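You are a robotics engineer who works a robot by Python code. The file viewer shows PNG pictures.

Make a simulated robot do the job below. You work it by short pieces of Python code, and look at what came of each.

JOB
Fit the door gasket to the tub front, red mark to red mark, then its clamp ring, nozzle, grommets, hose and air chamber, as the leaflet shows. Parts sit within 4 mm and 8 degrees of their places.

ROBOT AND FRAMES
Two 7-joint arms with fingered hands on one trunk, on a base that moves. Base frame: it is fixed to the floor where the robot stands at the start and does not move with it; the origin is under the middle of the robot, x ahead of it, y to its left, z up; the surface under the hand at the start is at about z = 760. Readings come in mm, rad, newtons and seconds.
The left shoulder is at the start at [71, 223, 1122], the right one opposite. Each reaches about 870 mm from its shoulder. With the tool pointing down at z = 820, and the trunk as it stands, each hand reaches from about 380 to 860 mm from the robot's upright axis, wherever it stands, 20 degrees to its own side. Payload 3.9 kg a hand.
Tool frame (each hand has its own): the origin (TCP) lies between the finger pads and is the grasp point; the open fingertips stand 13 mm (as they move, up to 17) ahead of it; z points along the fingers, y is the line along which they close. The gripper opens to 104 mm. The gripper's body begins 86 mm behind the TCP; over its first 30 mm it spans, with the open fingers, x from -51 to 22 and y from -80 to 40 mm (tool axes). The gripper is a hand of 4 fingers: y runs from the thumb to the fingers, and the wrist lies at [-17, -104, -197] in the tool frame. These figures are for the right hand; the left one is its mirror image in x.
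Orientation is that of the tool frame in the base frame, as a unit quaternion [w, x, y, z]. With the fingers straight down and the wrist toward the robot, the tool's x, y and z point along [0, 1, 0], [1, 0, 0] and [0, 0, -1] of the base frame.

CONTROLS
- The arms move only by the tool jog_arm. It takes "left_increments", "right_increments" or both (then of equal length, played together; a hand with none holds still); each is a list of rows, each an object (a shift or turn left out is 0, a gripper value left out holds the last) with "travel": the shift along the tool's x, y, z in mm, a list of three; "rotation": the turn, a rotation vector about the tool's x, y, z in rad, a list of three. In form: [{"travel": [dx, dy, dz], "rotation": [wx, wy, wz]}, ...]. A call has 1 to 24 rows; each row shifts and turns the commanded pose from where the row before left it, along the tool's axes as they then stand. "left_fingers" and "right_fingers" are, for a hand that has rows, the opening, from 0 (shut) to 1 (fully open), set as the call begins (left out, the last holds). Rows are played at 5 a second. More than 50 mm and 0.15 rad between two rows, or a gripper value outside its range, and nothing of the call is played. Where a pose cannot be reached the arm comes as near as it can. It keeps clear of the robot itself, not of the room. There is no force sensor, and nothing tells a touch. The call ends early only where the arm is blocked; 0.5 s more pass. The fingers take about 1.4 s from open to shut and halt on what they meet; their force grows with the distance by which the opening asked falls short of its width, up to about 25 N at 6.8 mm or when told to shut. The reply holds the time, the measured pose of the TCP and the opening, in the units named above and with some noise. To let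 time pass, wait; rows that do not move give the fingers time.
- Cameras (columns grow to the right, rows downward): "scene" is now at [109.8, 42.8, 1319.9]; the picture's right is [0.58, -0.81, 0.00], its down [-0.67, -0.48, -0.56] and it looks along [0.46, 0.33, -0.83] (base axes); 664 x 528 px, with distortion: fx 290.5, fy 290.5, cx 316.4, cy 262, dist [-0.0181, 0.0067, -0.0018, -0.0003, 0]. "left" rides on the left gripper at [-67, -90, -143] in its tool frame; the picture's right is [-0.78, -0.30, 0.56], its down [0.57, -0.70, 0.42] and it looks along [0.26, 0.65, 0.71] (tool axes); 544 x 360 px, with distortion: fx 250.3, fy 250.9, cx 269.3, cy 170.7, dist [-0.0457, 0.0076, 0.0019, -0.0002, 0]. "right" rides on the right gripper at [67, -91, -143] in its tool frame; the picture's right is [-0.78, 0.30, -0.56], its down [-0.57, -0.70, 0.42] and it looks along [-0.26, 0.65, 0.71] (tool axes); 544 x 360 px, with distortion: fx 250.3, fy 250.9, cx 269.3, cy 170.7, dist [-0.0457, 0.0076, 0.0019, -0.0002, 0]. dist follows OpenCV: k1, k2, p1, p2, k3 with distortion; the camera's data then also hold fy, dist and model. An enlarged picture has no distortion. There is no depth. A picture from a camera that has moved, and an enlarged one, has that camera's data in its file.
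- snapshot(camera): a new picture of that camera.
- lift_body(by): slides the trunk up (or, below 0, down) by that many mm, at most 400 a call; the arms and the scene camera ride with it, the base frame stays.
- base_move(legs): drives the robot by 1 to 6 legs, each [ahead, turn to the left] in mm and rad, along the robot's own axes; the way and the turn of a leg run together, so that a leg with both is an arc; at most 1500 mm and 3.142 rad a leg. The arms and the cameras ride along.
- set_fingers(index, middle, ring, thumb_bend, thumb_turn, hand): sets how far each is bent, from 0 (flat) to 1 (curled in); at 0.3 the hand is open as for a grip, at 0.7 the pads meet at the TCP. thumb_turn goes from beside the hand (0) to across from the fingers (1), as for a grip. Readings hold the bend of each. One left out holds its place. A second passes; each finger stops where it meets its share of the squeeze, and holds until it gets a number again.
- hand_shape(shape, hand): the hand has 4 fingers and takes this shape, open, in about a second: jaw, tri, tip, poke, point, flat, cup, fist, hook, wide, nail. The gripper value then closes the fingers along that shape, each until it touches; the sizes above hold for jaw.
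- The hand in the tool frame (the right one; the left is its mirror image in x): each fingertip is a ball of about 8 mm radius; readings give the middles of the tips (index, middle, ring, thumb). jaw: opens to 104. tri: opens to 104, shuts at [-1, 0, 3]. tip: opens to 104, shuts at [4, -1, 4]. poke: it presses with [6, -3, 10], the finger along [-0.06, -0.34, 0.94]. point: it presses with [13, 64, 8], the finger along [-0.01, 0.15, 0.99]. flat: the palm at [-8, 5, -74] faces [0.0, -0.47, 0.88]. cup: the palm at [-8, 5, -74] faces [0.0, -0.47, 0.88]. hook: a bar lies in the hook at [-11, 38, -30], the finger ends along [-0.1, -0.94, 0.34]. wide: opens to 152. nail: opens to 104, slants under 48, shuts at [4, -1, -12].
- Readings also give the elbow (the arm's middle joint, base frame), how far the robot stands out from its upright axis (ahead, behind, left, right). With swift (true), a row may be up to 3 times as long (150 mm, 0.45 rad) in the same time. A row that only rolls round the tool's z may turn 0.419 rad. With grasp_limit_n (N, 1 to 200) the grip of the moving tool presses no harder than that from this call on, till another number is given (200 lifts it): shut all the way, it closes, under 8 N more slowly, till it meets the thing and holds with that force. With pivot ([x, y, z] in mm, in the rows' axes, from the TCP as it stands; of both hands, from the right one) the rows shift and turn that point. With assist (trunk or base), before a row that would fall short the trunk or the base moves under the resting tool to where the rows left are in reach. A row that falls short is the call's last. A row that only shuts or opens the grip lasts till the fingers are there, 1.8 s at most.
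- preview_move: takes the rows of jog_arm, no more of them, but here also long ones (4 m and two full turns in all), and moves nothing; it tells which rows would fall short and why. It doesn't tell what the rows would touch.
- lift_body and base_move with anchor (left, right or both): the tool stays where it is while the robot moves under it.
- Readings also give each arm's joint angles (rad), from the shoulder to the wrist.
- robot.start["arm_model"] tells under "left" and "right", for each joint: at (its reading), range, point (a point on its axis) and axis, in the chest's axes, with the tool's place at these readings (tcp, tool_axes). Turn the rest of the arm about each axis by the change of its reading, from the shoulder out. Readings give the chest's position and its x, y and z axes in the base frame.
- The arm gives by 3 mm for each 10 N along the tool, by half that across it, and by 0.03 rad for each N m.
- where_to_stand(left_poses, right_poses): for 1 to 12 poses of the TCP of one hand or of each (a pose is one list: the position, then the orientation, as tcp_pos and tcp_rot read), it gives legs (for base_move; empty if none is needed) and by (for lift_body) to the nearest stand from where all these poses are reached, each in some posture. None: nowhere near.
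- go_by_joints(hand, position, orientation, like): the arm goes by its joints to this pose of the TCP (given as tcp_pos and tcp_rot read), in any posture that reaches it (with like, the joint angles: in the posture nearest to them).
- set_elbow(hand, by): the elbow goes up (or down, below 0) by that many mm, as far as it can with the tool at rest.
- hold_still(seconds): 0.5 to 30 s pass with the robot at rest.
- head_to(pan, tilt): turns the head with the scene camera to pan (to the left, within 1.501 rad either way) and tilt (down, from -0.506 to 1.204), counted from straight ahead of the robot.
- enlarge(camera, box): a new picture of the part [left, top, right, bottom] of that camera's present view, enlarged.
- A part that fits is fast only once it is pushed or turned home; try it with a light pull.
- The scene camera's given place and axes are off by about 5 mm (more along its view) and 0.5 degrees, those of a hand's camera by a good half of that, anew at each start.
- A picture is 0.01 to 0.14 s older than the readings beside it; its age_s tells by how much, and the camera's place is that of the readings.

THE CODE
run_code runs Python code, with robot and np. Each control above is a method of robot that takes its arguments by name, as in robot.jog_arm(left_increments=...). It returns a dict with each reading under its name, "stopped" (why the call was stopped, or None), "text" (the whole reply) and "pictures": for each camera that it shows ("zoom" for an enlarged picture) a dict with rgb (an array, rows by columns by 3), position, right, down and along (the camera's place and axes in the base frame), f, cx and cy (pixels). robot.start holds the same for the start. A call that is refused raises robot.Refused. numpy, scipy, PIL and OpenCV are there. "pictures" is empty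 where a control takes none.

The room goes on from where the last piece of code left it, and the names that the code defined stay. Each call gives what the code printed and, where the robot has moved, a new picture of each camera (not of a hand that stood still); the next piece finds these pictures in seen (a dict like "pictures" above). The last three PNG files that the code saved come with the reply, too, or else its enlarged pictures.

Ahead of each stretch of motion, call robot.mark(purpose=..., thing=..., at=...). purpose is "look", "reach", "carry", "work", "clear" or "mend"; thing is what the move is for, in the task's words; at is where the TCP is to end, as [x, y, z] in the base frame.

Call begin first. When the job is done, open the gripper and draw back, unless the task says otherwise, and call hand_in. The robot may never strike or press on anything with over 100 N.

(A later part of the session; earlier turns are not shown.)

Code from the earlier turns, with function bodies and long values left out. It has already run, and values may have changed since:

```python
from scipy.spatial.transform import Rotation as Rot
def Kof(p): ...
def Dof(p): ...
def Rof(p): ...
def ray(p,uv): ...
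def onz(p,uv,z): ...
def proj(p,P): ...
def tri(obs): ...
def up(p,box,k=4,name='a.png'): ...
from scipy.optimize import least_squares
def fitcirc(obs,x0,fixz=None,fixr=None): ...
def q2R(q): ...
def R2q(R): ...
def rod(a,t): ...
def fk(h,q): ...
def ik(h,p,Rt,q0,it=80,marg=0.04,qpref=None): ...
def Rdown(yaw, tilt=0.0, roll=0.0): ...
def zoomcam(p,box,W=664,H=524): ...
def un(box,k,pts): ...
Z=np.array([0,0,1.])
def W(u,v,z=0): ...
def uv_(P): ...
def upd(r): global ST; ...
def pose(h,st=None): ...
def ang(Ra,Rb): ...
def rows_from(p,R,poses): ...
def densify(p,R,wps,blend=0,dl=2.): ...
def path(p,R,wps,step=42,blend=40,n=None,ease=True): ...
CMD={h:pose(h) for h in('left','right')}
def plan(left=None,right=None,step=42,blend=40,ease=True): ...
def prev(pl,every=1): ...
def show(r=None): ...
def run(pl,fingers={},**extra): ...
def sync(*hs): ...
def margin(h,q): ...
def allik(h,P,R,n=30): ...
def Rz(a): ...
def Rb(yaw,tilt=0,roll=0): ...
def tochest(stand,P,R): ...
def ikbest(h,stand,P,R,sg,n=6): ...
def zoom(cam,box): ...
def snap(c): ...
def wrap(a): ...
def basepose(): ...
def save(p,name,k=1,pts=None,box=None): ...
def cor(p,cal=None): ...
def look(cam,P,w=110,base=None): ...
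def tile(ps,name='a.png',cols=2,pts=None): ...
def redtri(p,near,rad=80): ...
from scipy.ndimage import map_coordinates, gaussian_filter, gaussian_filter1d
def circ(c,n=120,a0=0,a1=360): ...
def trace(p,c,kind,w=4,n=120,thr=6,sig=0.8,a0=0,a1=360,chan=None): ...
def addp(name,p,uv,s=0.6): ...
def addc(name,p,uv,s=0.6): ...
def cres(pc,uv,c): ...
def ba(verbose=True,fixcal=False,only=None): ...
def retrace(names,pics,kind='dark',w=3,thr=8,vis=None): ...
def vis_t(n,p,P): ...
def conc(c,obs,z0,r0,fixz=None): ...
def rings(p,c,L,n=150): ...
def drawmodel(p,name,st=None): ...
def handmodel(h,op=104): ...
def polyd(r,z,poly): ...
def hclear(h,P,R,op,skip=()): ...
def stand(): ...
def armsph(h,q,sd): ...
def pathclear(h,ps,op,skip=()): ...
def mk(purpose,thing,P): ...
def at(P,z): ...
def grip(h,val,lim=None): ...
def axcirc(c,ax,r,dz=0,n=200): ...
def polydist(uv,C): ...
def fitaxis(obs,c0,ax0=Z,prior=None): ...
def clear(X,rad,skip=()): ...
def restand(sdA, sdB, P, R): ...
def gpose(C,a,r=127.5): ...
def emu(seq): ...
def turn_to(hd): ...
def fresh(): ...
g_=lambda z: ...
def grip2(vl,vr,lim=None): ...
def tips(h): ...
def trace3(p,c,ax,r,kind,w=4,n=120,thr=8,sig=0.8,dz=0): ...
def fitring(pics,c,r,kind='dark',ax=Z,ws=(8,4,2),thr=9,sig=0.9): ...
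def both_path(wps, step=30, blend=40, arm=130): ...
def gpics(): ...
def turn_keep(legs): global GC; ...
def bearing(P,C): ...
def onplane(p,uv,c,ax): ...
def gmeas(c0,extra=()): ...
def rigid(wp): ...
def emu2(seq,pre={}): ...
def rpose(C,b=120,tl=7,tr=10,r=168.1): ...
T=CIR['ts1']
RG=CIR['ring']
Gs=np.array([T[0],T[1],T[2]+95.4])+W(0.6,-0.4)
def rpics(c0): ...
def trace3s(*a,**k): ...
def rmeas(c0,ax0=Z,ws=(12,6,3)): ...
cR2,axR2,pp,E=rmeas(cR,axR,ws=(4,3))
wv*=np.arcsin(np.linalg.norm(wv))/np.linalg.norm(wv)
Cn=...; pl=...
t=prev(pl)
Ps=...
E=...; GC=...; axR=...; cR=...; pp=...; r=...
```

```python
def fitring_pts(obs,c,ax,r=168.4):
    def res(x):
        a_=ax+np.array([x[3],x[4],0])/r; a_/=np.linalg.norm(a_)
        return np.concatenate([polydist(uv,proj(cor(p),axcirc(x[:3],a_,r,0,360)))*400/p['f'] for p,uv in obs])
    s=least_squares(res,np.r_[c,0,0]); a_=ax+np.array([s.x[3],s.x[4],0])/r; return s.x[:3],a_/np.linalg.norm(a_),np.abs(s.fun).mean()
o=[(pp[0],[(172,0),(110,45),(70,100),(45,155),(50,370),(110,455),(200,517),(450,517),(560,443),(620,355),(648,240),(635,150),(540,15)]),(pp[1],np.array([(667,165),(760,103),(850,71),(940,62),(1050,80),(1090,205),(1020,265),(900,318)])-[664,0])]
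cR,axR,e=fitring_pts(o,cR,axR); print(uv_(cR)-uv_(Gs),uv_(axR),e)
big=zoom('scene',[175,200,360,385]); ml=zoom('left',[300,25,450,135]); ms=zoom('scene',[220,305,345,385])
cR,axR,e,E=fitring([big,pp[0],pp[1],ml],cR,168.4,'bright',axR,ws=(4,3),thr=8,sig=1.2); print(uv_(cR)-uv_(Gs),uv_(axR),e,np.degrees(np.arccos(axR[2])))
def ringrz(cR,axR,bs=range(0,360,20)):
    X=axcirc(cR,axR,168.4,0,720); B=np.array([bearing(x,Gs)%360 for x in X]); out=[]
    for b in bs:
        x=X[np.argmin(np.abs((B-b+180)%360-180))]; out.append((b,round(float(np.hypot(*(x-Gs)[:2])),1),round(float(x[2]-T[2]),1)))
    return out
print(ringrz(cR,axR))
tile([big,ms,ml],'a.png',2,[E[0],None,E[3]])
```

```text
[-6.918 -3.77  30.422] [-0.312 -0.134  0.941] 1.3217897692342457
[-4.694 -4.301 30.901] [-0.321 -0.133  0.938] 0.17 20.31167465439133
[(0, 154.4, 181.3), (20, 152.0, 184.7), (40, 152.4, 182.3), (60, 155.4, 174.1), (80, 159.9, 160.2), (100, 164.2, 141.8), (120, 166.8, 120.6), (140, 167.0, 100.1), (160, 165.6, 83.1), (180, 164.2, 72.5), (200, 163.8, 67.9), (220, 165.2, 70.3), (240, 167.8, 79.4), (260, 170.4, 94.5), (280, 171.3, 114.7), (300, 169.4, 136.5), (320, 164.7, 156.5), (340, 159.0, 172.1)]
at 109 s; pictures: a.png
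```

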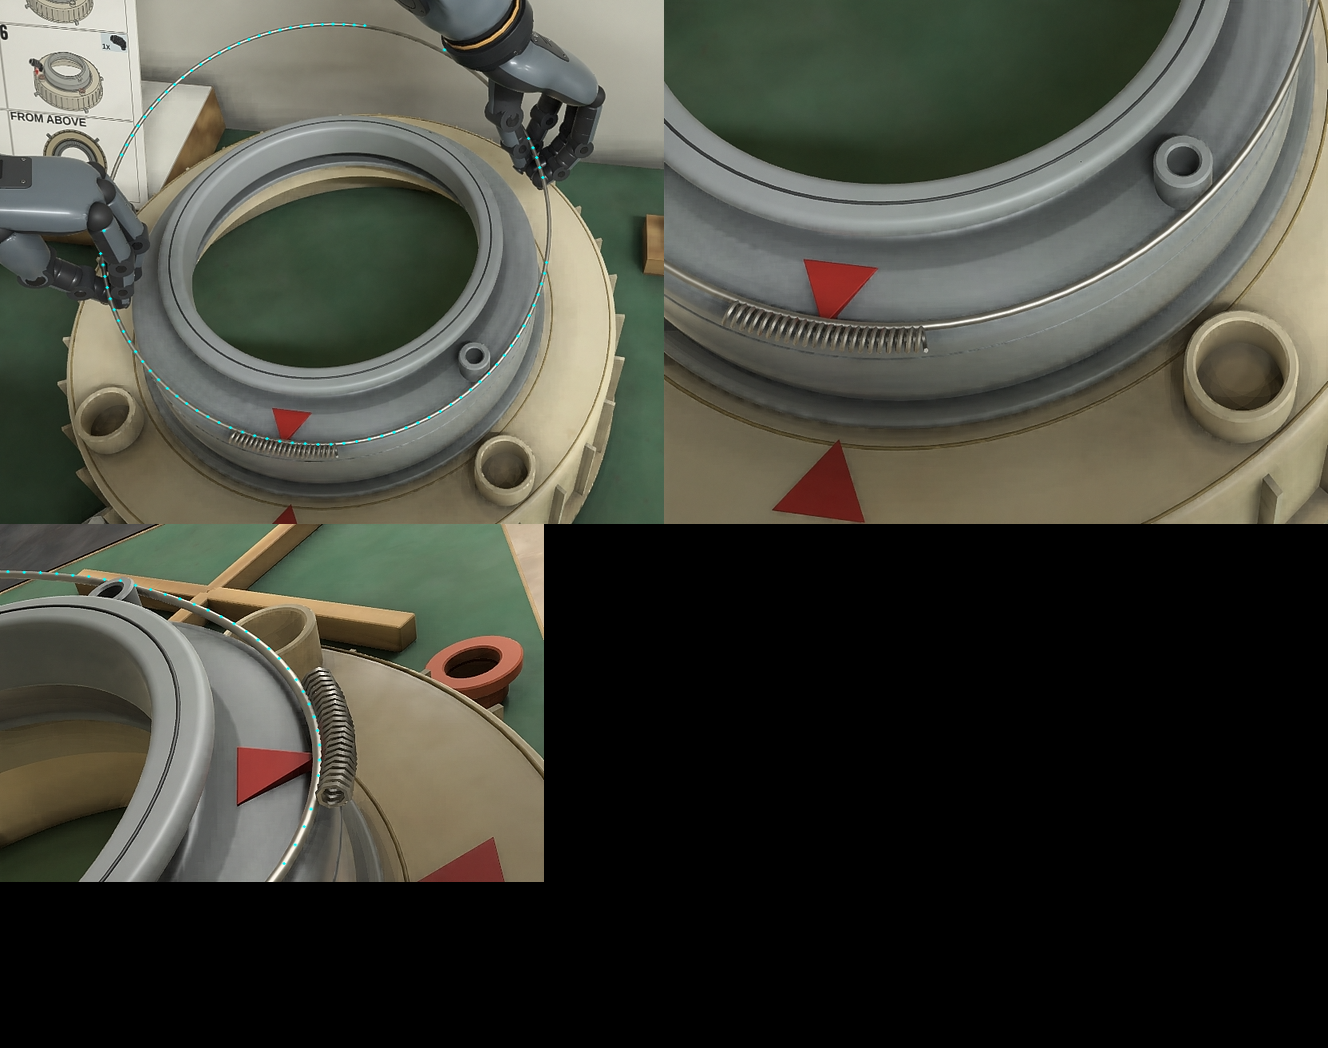

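```python
GC=cR.copy(); mk("carry","clamp ring",CMD['right'][0]-Z*28)
pl,Cn=rigid([(GC+W(0.5,0.5,-5),0),(GC+W(1.5,1.5,-12),0),(GC+W(2.8,2.8,-19),0),(GC+W(3.7,3.8,-24),0)])
print([pathclear(h,pl[h],2) for h in pl])
r=run(pl); GC=Cn; show()
def rmeas2(c0,ax0,name='a.png'):
    P_=[zoom('scene',[175,200,360,385]),zoom('left',[150,0,450,230]),zoom('right',[0,130,400,360]),zoom('scene',[220,305,345,385])]
    best=None
    for dt in(0,-.05,.05,-.1,.1,-.15):
        ax=ax0+dt*W(-0.92,-0.38); ax/=np.linalg.norm(ax)
        try: c,ax,e,E=fitring(P_[:1]+P_[3:],c0,168.4,'bright',ax,ws=(9,5,3),thr=10,sig=1.0)
        except Exception: continue
        sc_=sum((np.abs(polydist(x,proj(cor(p),axcirc(c,ax,168.4))))<0.8).sum() for x,p in zip(E,P_[:1]+P_[3:]) if len(x))
        if best is None or sc_>best[0]: best=(sc_,c,ax)
    _,c,ax=best; c,ax,e,E=fitring(P_,c,168.4,'bright',ax,ws=(4,3),thr=8,sig=1.2)
    print('ring rel',(uv_(c)-uv_(at(Gs,T[2]))).round(1),uv_(ax),e,np.degrees(np.arccos(ax[2])).round(1)); print(ringrz(c,ax))
    tile([P_[0],P_[3],P_[1],P_[2]],name,2,[E[0],E[3],E[1],E[2]]); return c,ax,P_
ax0=np.array(axR); ax0[:2]*=0.5
cR,axR,P_=rmeas2(GC-Z*3,ax0/np.linalg.norm(ax0))
for h in('left','right'):
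    X=tips(h); print(h,'r',np.hypot(*(X[:,:2]-Gs[:2]).T).round(1),'z',(X[:,2]-T[2]).round(1))
```

```text
[np.float64(11.4), np.float64(8.7)]
left uv [500.  518.8 963.4] err [-0.2  0.6 -0.8] 0.005 w 0.1 q [1.4, 1.822, -2.21, 1.899, -0.195, 0.632, 1.302] elb [ 206.  699. 1359.]
right uv [670.1 227.1 965.2] err [ 1.2  0.7 -1. ] 0.004 w 0.1 q [1.625, 0.18, -1.74, 0.754, -1.62, 1.538, -1.25] elb [ 443.   39. 1296.]
base [27.0, 209.2, 0.209] chest [25.9, 212.2, 1282.4] out [665.0, 244.0, 566.0, 291.0] t 110.3 stopped None
ring rel [ -1.9  -2.1 102.2] [-0.216 -0.077  0.973] 0.2 13.3
[(0, 162.4, 138.9), (20, 161.4, 140.9), (40, 161.6, 138.5), (60, 162.9, 132.0), (80, 164.8, 122.0), (100, 166.4, 109.5), (120, 167.3, 95.7), (140, 167.3, 82.8), (160, 166.8, 72.5), (180, 166.3, 65.9), (200, 166.4, 63.6), (220, 167.2, 65.8), (240, 168.6, 72.5), (260, 169.7, 83.0), (280, 170.1, 96.0), (300, 169.1, 110.1), (320, 167.0, 122.8), (340, 164.5, 132.8)]
left r [165.1 166.3 171.2 171.8] z [83.9 81.5 83.4 85.6]
right r [167.7 169.1 169.2 164.2] z [83.1 84.2 92.4 87.6]
at 110 s; pictures: scene, right, left, a.png
```

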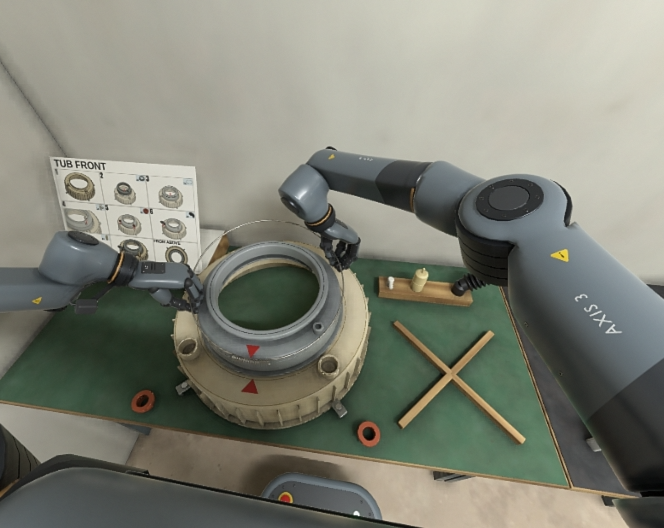

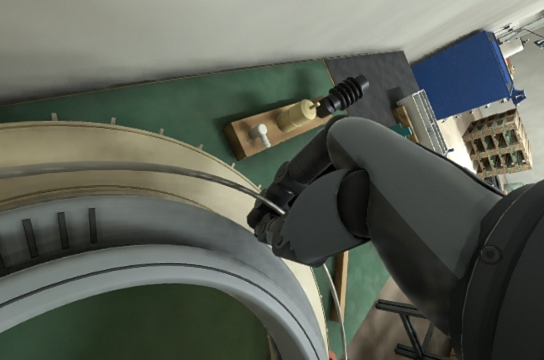

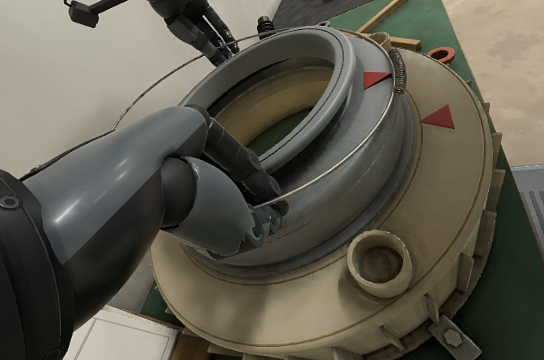

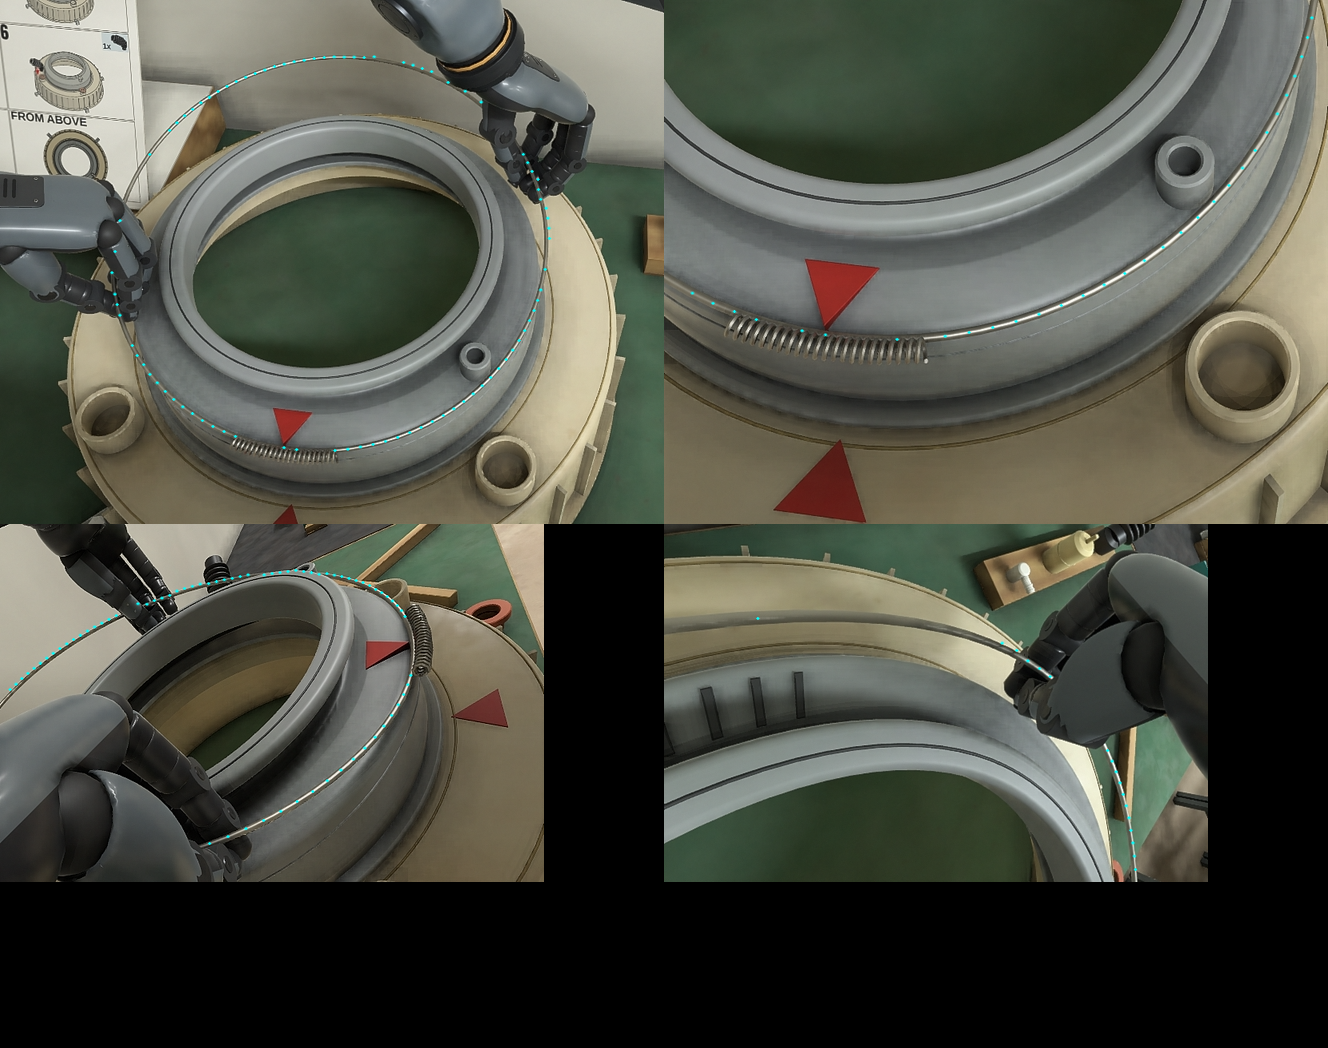

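```python
d20=W(np.cos(np.radians(20)),np.sin(np.radians(20))); d110=W(np.cos(np.radians(110)),np.sin(np.radians(110)))
wu=-wv/np.linalg.norm(wv)*np.radians(9)
pl={}
for h,dz in(('left',-6.5),('right',-7.5)):
    P,R=CMD[h]; pl[h]=[(P+(d20*5.5+d110*1.0)*s1+Z*dz*s2,Rot.from_rotvec(wu*s2).as_matrix()@R) for s1,s2 in((.25,.1),(.5,.35),(.7,.6),(.9,.85),(1,1))]
print([pathclear(h,pl[h],2) for h in pl]); mk("carry","clamp ring",pl['right'][-1][0])
r=run(pl); show()
ax0=np.array(axR); ax0[:2]*=0.7
cR,axR,P_=rmeas2(cR+d20*3-Z*11,ax0/np.linalg.norm(ax0))
for h in('left','right'):
    X=tips(h); print(h,'r',np.hypot(*(X[:,:2]-Gs[:2]).T).round(1),'z',(X[:,2]-T[2]).round(1))
```

```text
[np.float64(8.1), np.float64(5.6)]
left uv [506.1 519.4 956.3] err [ 1.5 -1.3 -1.4] 0.004 w 0.1 q [1.365, 1.868, -2.194, 1.99, -0.162, 0.468, 1.145] elb [ 194.  701. 1361.]
right uv [673.7 227.2 958.1] err [ 0.6 -2.2 -0.6] 0.005 w 0.1 q [1.632, 0.286, -1.752, 0.965, -1.686, 1.395, -1.065] elb [ 448.   12. 1306.]
base [27.0, 209.2, 0.209] chest [25.8, 212.1, 1282.4] out [647.0, 244.0, 565.0, 286.0] t 111.8 stopped None
ring rel [-2.  -3.2 93.5] [-0.161 -0.072  0.984] 0.2 10.2
[(0, 164.2, 120.9), (20, 162.8, 123.2), (40, 162.4, 122.0), (60, 162.9, 117.8), (80, 164.0, 110.7), (100, 165.4, 101.3), (120, 166.5, 91.1), (140, 167.3, 81.1), (160, 167.8, 72.4), (180, 168.2, 66.6), (200, 168.7, 63.9), (220, 169.5, 64.9), (240, 170.4, 69.3), (260, 171.1, 76.8), (280, 171.1, 86.5), (300, 170.1, 97.3), (320, 168.4, 107.1), (340, 166.2, 115.5)]
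left r [162.5 164.5 170.1 169.5] z [75.7 76.  80.9 78.6]
right r [167.2 170.8 170.7 164.3] z [79.2 75.2 80.5 80.6]
at 112 s; pictures: scene, right, left, a.png
```

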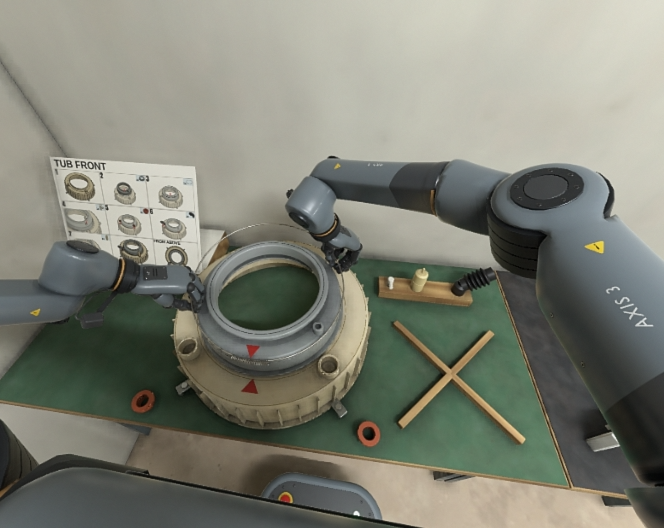

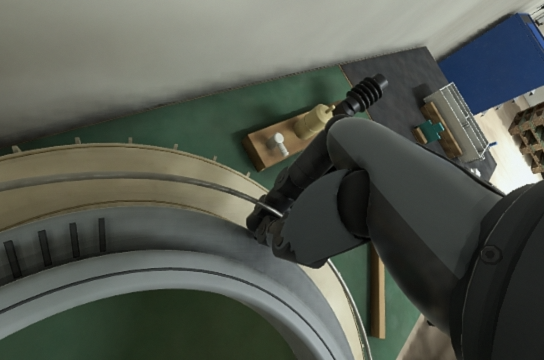

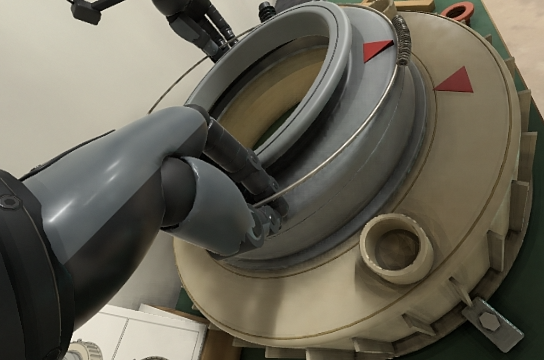

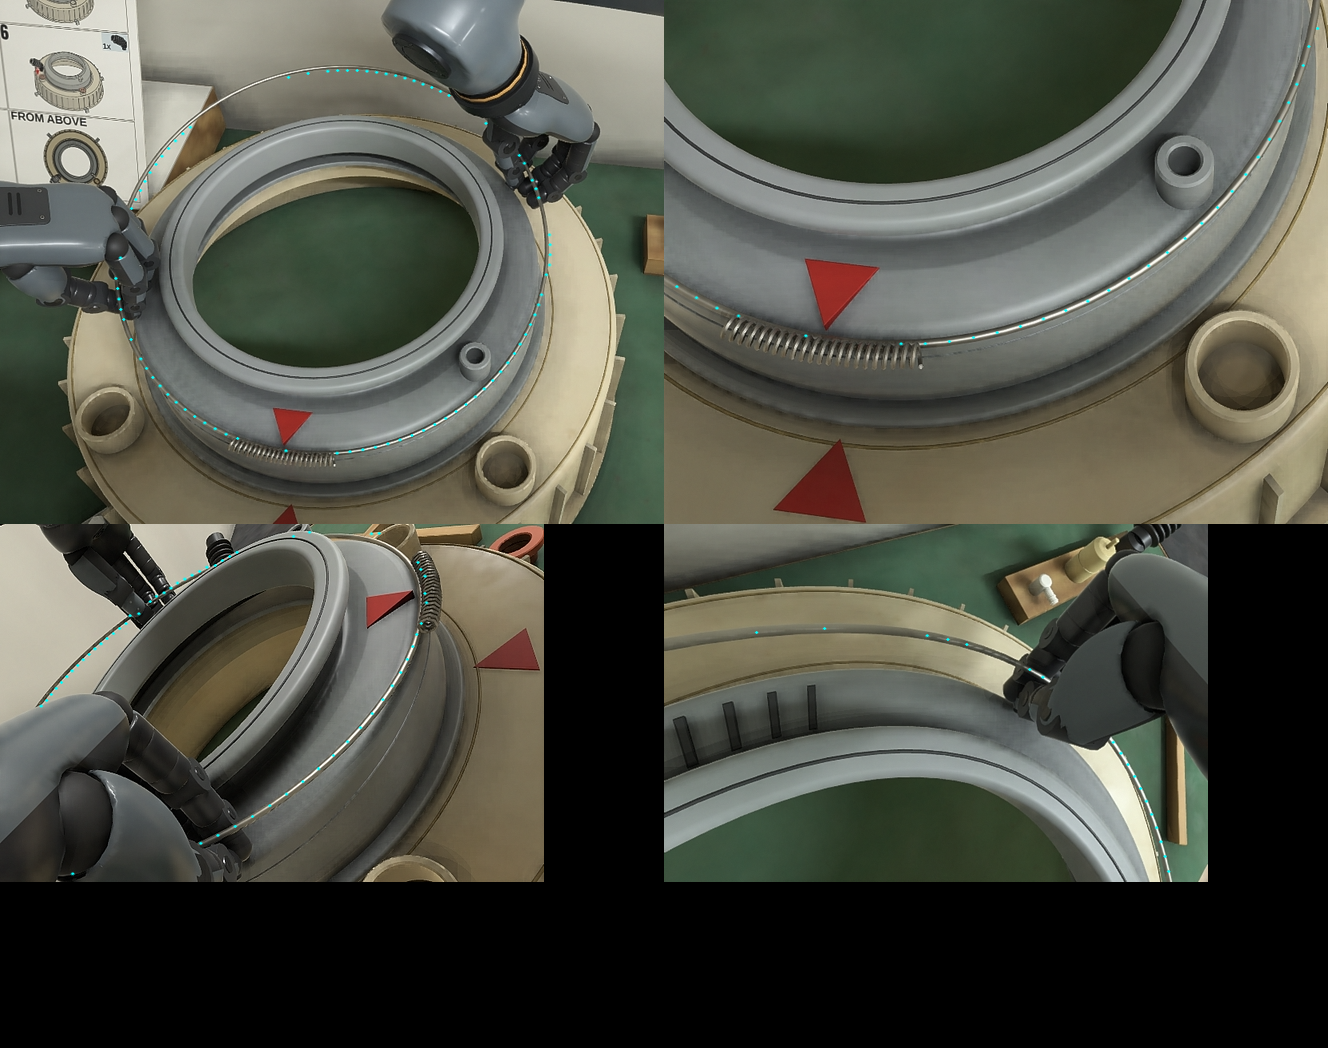

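```python
def traceband(p,c,ax,r,w,n=160,dia=4.0):
    pc=cor(p); P=axcirc(c,ax,r,0,n); uv=proj(pc,P); depth=(P-pc['position'])@pc['along']
    rad=(P-c)/r; tan=np.cross(ax,rad); t=proj(pc,P+0.3*tan)-uv; t/=np.linalg.norm(t,axis=1,keepdims=True); nr=np.c_[-t[:,1],t[:,0]]
    g=p['rgb'].astype(float); H,Wd=g.shape[:2]; out=[]
    for k in range(n):
        if depth[k]<30: continue
        dr=(P[k]-pc['position']); dr/=np.linalg.norm(dr); sd=np.cross(dr,tan[k]); sd/=np.linalg.norm(sd)
        pm=abs((proj(pc,P[k]+sd)-uv[k])@nr[k]); hw=dia/2*pm; ww=w*pm; m=ww+hw+3
        if not(m<uv[k,0]<Wd-m and m<uv[k,1]<H-m): continue
        s=np.arange(-m,m+.01,0.25)
        pr=np.array([np.mean([map_coordinates(g[...,ch],[uv[k,1]+s*nr[k,1]+d*t[k,1],uv[k,0]+s*nr[k,0]+d*t[k,0]],order=1,mode='nearest') for d in(-2,0,2)],axis=0) for ch in range(3)])
        gr=np.linalg.norm(gaussian_filter1d(pr,3,axis=1,order=1),axis=0)*4
        a_=np.interp(s-hw,s,gr); b_=np.interp(s+hw,s,gr); f=np.sqrt(a_*b_); j=np.argmax(np.where(np.abs(s)<=ww,f,-1))
        if f[j]>8 and abs(s[j])<ww-0.3: out.append(uv[k]+s[j]*nr[k])
    return np.array(out).reshape(-1,2)
def fitwire(pics,c,ax,ws=(5,3,1.5),r=168.4):
    c=np.array(c,float); ax=np.array(ax,float); PC=[cor(p) for p in pics]
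    for w in ws:
        E=[traceband(p,c,ax,r,w) for p in pics]
        def res(x):
            a_=ax+np.array([x[3],x[4],0])/r; a_/=np.linalg.norm(a_); C=axcirc(x[:3],a_,r,0,360); o=[]
            for pc,e in zip(PC,E):
                if len(e)==0: continue
                d=ray(pc,e); D=C-pc['position']; Dn=D/np.linalg.norm(D,axis=1,keepdims=True); j=np.argmax(d@Dn.T,axis=1)
                tn=np.cross(a_,(C[j]-x[:3])/r); nn=np.cross(d,tn); nn/=np.linalg.norm(nn,axis=1,keepdims=True); o.append((D[j]*nn).sum(1))
            return np.concatenate(o)
        s=least_squares(res,np.r_[c,0,0],loss='cauchy',f_scale=0.5); c=s.x[:3]; ax=ax+np.array([s.x[3],s.x[4],0])/r; ax/=np.linalg.norm(ax)
    return c,ax,float(np.median(np.abs(s.fun)).round(2)),E
far=zoom('scene',[215,212,335,275]); PP=P_+[far]
cR,axR,e,E=fitwire(PP,cR+d20*2,axR); print('ring rel',(uv_(cR)-uv_(at(Gs,T[2]))).round(1),uv_(axR),e,np.degrees(np.arccos(axR[2])).round(1)); print(ringrz(cR,axR))
cg,axg,eg,Eg=fitring([PP[0],PP[3],PP[1],PP[2]],Gs,126.8,ws=(5,3),sig=1.3); print('gasket',uv_(cg)-uv_(Gs),uv_(axg),eg)
tile([PP[0],far,PP[1],PP[2]],'a.png',2,[E[0],E[4],E[1],E[2]])
```

```text
ring rel [-0.7 -2.1 93.5] [-0.183 -0.079  0.98 ] 0.41 11.5
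[(0, 164.8, 124.6), (20, 163.7, 127.0), (40, 163.4, 125.6), (60, 164.1, 120.4), (80, 165.2, 112.2), (100, 166.3, 101.6), (120, 166.9, 90.0), (140, 166.9, 78.6), (160, 166.6, 69.2), (180, 166.3, 62.8), (200, 166.4, 60.1), (220, 167.2, 61.3), (240, 168.4, 66.4), (260, 169.5, 74.8), (280, 170.1, 86.0), (300, 169.8, 97.9), (320, 168.4, 109.3), (340, 166.6, 118.4)]
gasket [-0.434  0.333  0.259] [0. 0. 1.] 0.15
at 112 s; pictures: a.png
```

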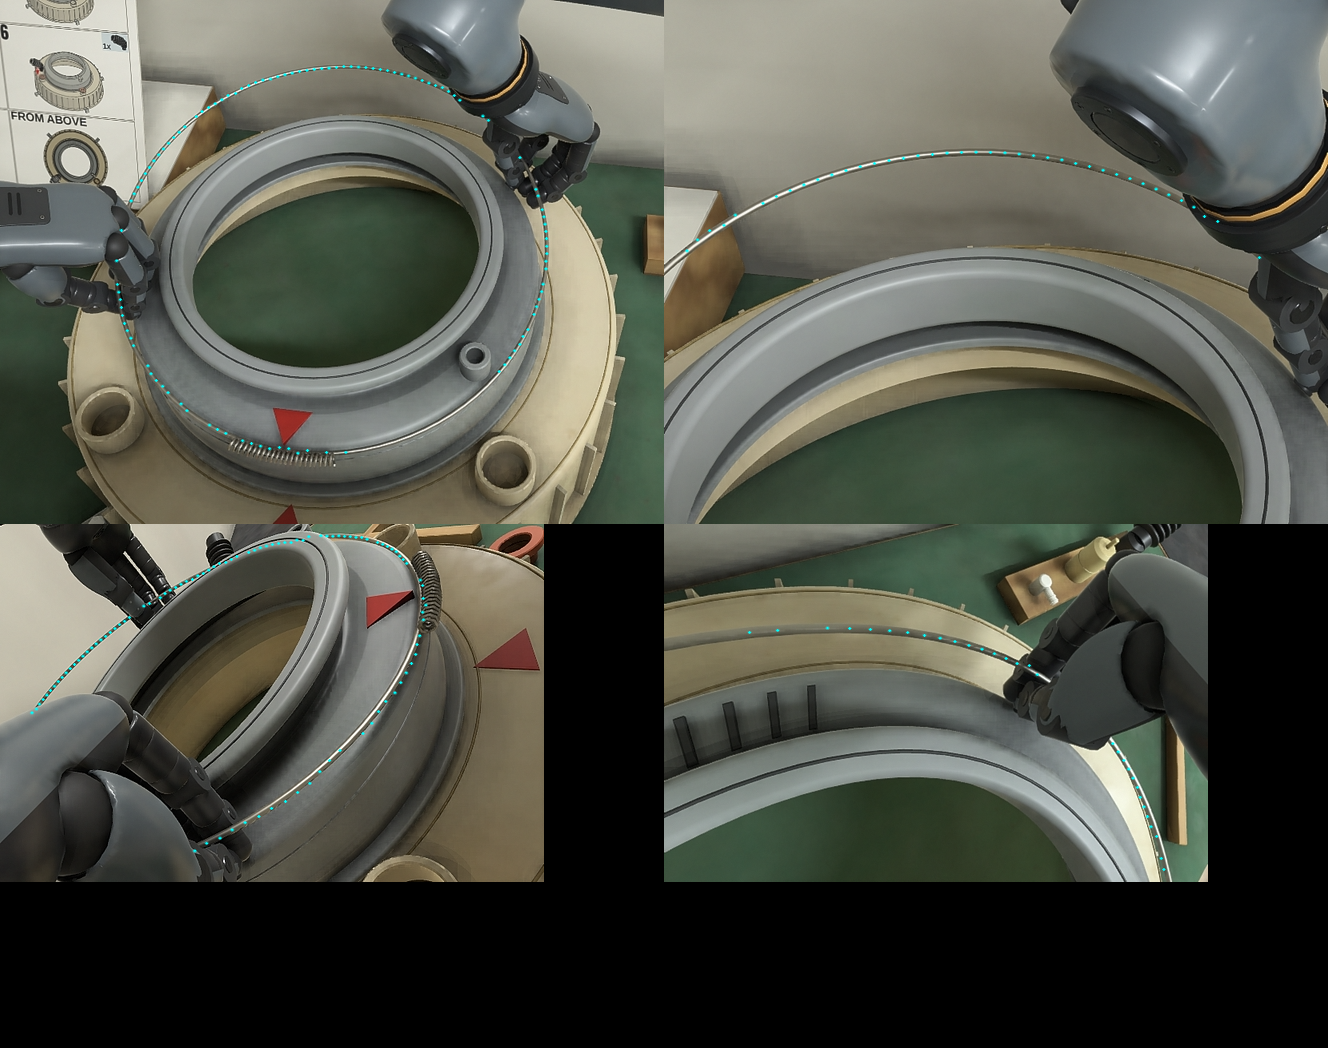

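```python
pl={}
for h in('left','right'):
    P,R=CMD[h]; pl[h]=[(P+(d20*4+d110*1.2)*s1,R) for s1 in(.3,.6,.85,1)]
mk("carry","clamp ring",pl['right'][-1][0])
r=run(pl,{'left':0.03,'right':0.03}); show(); print(r['left_fingertips'],r['right_fingertips'])
def rshots(): return [zoom('scene',[175,200,360,385]),zoom('left',[150,0,480,280]),zoom('right',[0,110,400,360]),zoom('scene',[220,305,345,385])]
PP=rshots(); tile([PP[0],PP[3],PP[1],PP[2]],'a.png',2)
```

```text
left uv [507.2 524.5 958.3] err [-1.3  0.7  0.6] 0.004 w 2.9 q [1.365, 1.862, -2.192, 1.976, -0.157, 0.478, 1.145] elb [ 197.  701. 1362.]
right uv [678.  232.  960.6] err [1.  0.3 1.9] 0.002 w 2.5 q [1.63, 0.267, -1.749, 0.93, -1.684, 1.396, -1.084] elb [ 446.   19. 1303.]
base [27.0, 209.2, 0.209] chest [24.6, 214.1, 1282.7] out [651.0, 244.0, 565.0, 287.0] t 113.1 stopped None
[[-7.1, 7.7, 3.0], [10.9, 9.3, 4.2], [30.9, 8.9, -0.4], [-0.2, -9.8, 2.7]] [[8.5, 9.3, 4.1], [-11.5, 9.1, 4.0], [-30.5, 8.6, 0.2], [0.1, -9.9, 3.3]]
at 113 s; pictures: scene, right, left, a.png
```

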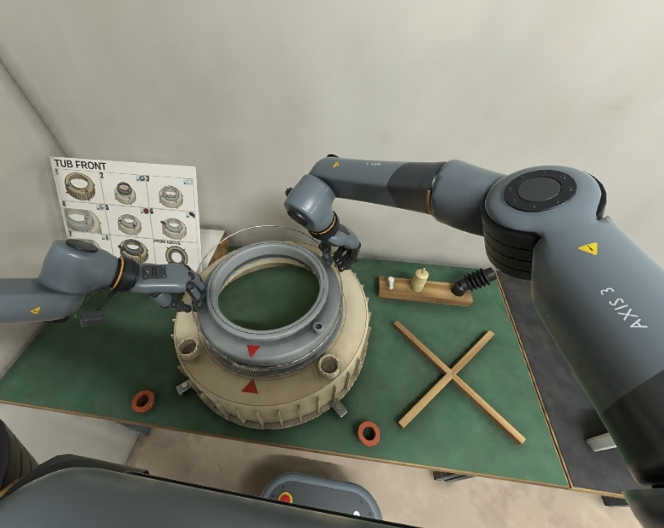

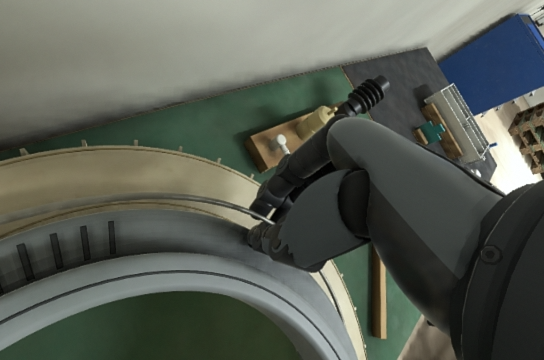

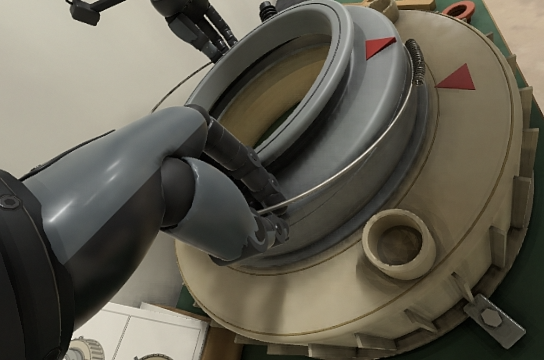

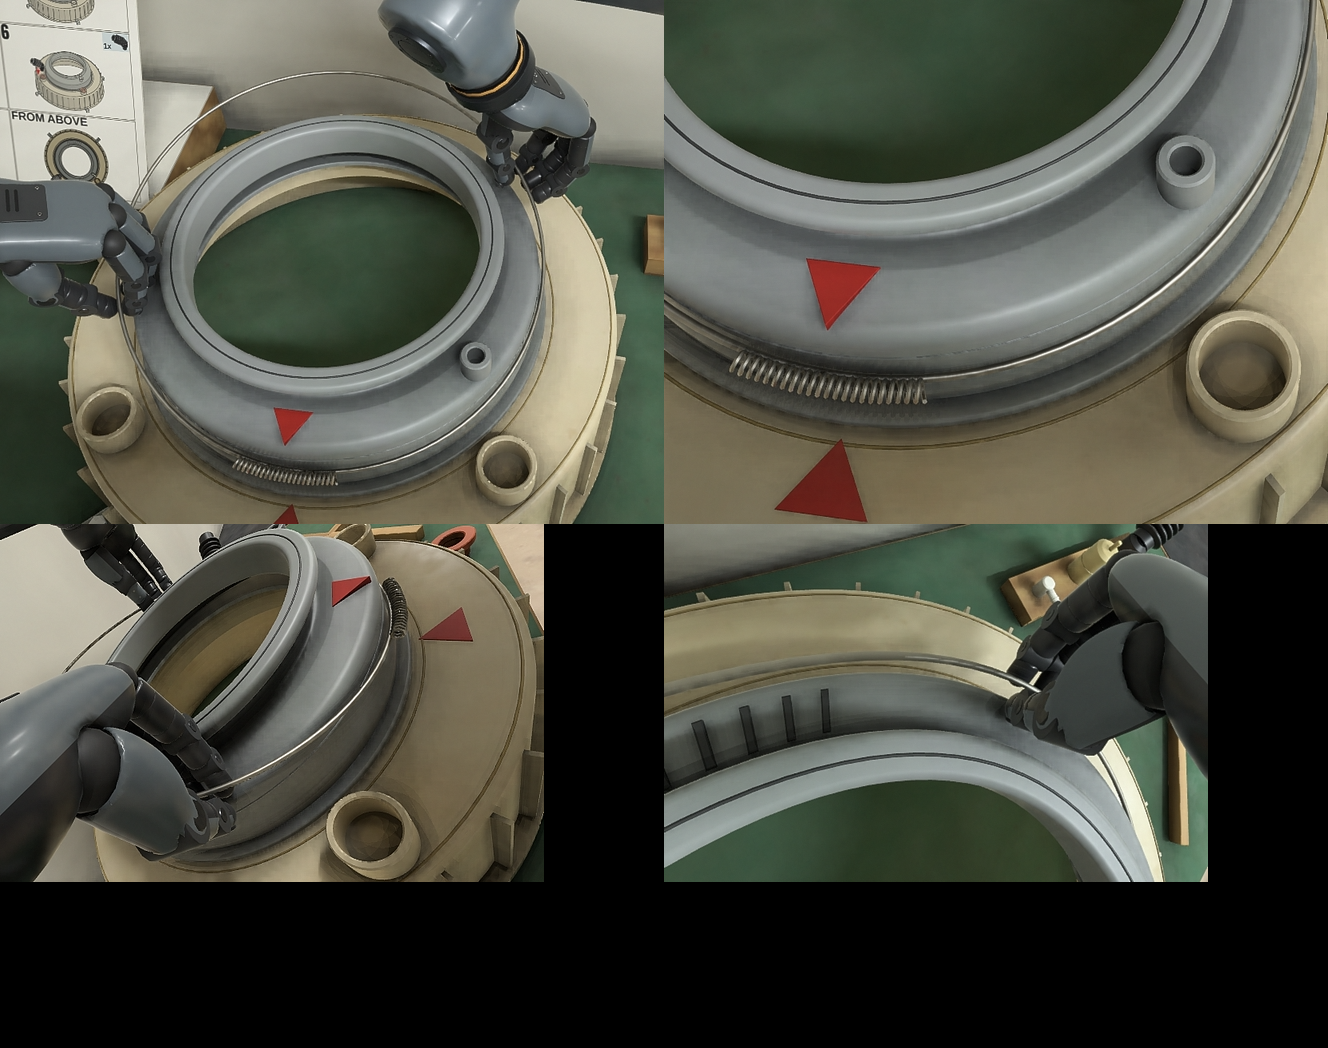

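```python
o=[(PP[0],[(135,200),(175,135),(240,88),(330,72),(420,88),(540,240),(530,335),(480,410),(400,462),(340,473),(225,457),(160,405),(125,335)]),(PP[1],np.array([(205,792),(290,753),(350,700),(385,640),(70,667),(120,623)])-[0,524]),(PP[2],np.array([(700,684),(850,657),(950,662),(1020,681)])-[664,524])]
cR,axR,e=fitring_pts(o,cR-Z*10,axR); print(e)
cR,axR,e,E=fitwire(PP,cR,axR,ws=(2.5,1.5)); print('ring rel',(uv_(cR)-uv_(at(Gs,T[2]))).round(1),uv_(axR),e,np.degrees(np.arccos(axR[2])).round(1)); print(ringrz(cR,axR))
for h in('left','right'):
    X=tips(h); print(h,'r',np.hypot(*(X[:,:2]-Gs[:2]).T).round(1),'z',(X[:,2]-T[2]).round(1),[bearing(x,Gs).round() for x in X])
    P,R=pose(h); X=axcirc(cR,axR,168.4,0,2000); Y=(X-P)@R; Y=Y[np.linalg.norm(Y,axis=1)<60]; print(h,[Y[np.argmin(np.abs(Y[:,0]-x))].round(1) for x in(-30,-10,0,10,30)])
tile([zoom('left',[215,170,335,260]),zoom('right',[220,170,340,260]),zoom('scene',[160,270,225,325]),zoom('scene',[305,225,370,280])],'a.png')
```

```text
1.564015776878513
ring rel [-5.  -2.  80.8] [-0.251 -0.134  0.959] 0.42 16.5
[(0, 157.8, 123.7), (20, 156.2, 128.2), (40, 156.6, 127.9), (60, 158.9, 122.4), (80, 162.6, 112.2), (100, 166.4, 97.9), (120, 169.1, 80.7), (140, 170.0, 63.6), (160, 169.3, 49.0), (180, 168.0, 38.5), (200, 167.0, 33.4), (220, 166.9, 34.0), (240, 167.6, 40.2), (260, 168.6, 51.4), (280, 168.8, 66.8), (300, 167.5, 83.8), (320, 164.7, 100.3), (340, 161.0, 114.1)]
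left r [164.3 164.4 169.5 182.1] z [78.4 77.7 82.6 76.7] [np.float64(117.0), np.float64(111.0), np.float64(105.0), np.float64(116.0)]
left [array([-30. ,   2.8,   4.2]), array([-10.1,   3.4,  -1.3]), array([ 0. ,  4.6, -3.9]), array([10.1,  6.6, -6.5]), array([ 29.8,  12.3, -11.4])]
right r [176.7 174.8 175.5 157. ] z [77.4 77.1 80.4 81.3] [np.float64(-52.0), np.float64(-58.0), np.float64(-65.0), np.float64(-54.0)]
right [array([-29.9,   1.3,   2.1]), array([-10. ,   0.1,  -3.2]), array([ 0.2, -1.5, -5.7]), array([ 9.8, -3.5, -7.9]), array([ 30. , -10. , -12.3])]
at 113 s; pictures: a.png
```

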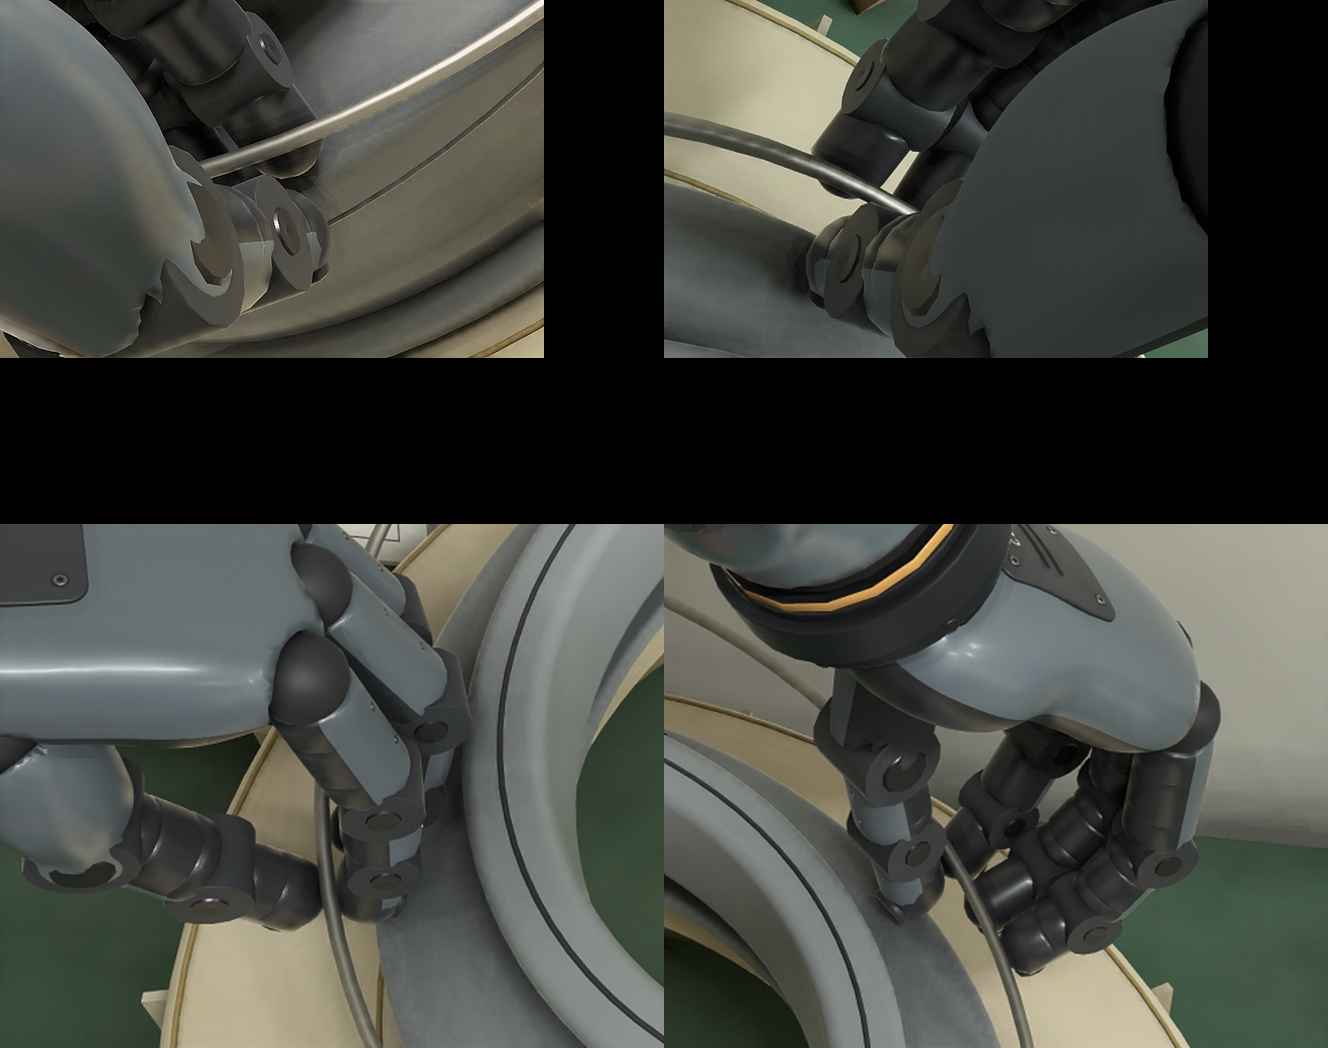

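```python
mk("clear","clamp ring (let it down round the gasket)",CMD['right'][0]+Z*20)
P,R=CMD['left']; pl={'left':[(P,R@Rot.from_rotvec([0,0,0.13*s]).as_matrix()) for s in(.5,1,1)],'right':[CMD['right']]*3}
r=run(pl,{'left':0.22,'right':0.16}); show(); print(r['left_fingertips'],r['right_fingertips'])
PP=rshots(); tile([PP[0],PP[3],PP[1],PP[2]],'a.png',2)
```

```text
left uv [507.8 532.  956.8] err [-2.4  8.2 -0.9] 0.021 w 24.1 q [1.358, 1.834, -2.176, 1.909, -0.173, 0.583, 1.077] elb [ 204.  698. 1360.]
right uv [678.5 231.4 958.4] err [ 1.7 -0.2 -0.3] 0.001 w 15.9 q [1.628, 0.274, -1.751, 0.935, -1.686, 1.393, -1.084] elb [ 446.   16. 1304.]
base [27.0, 209.2, 0.209] chest [24.1, 215.3, 1281.8] out [651.0, 244.0, 569.0, 284.0] t 114.9 stopped None
[[-7.6, 19.0, 4.1], [11.3, 18.2, 4.4], [30.5, 19.8, -0.2], [-0.1, -21.1, 3.3]] [[8.6, 15.6, 4.3], [-11.0, 16.1, 4.3], [-30.5, 16.5, 0.5], [0.5, -17.1, 2.2]]
at 115 s; pictures: scene, right, left, a.png
```

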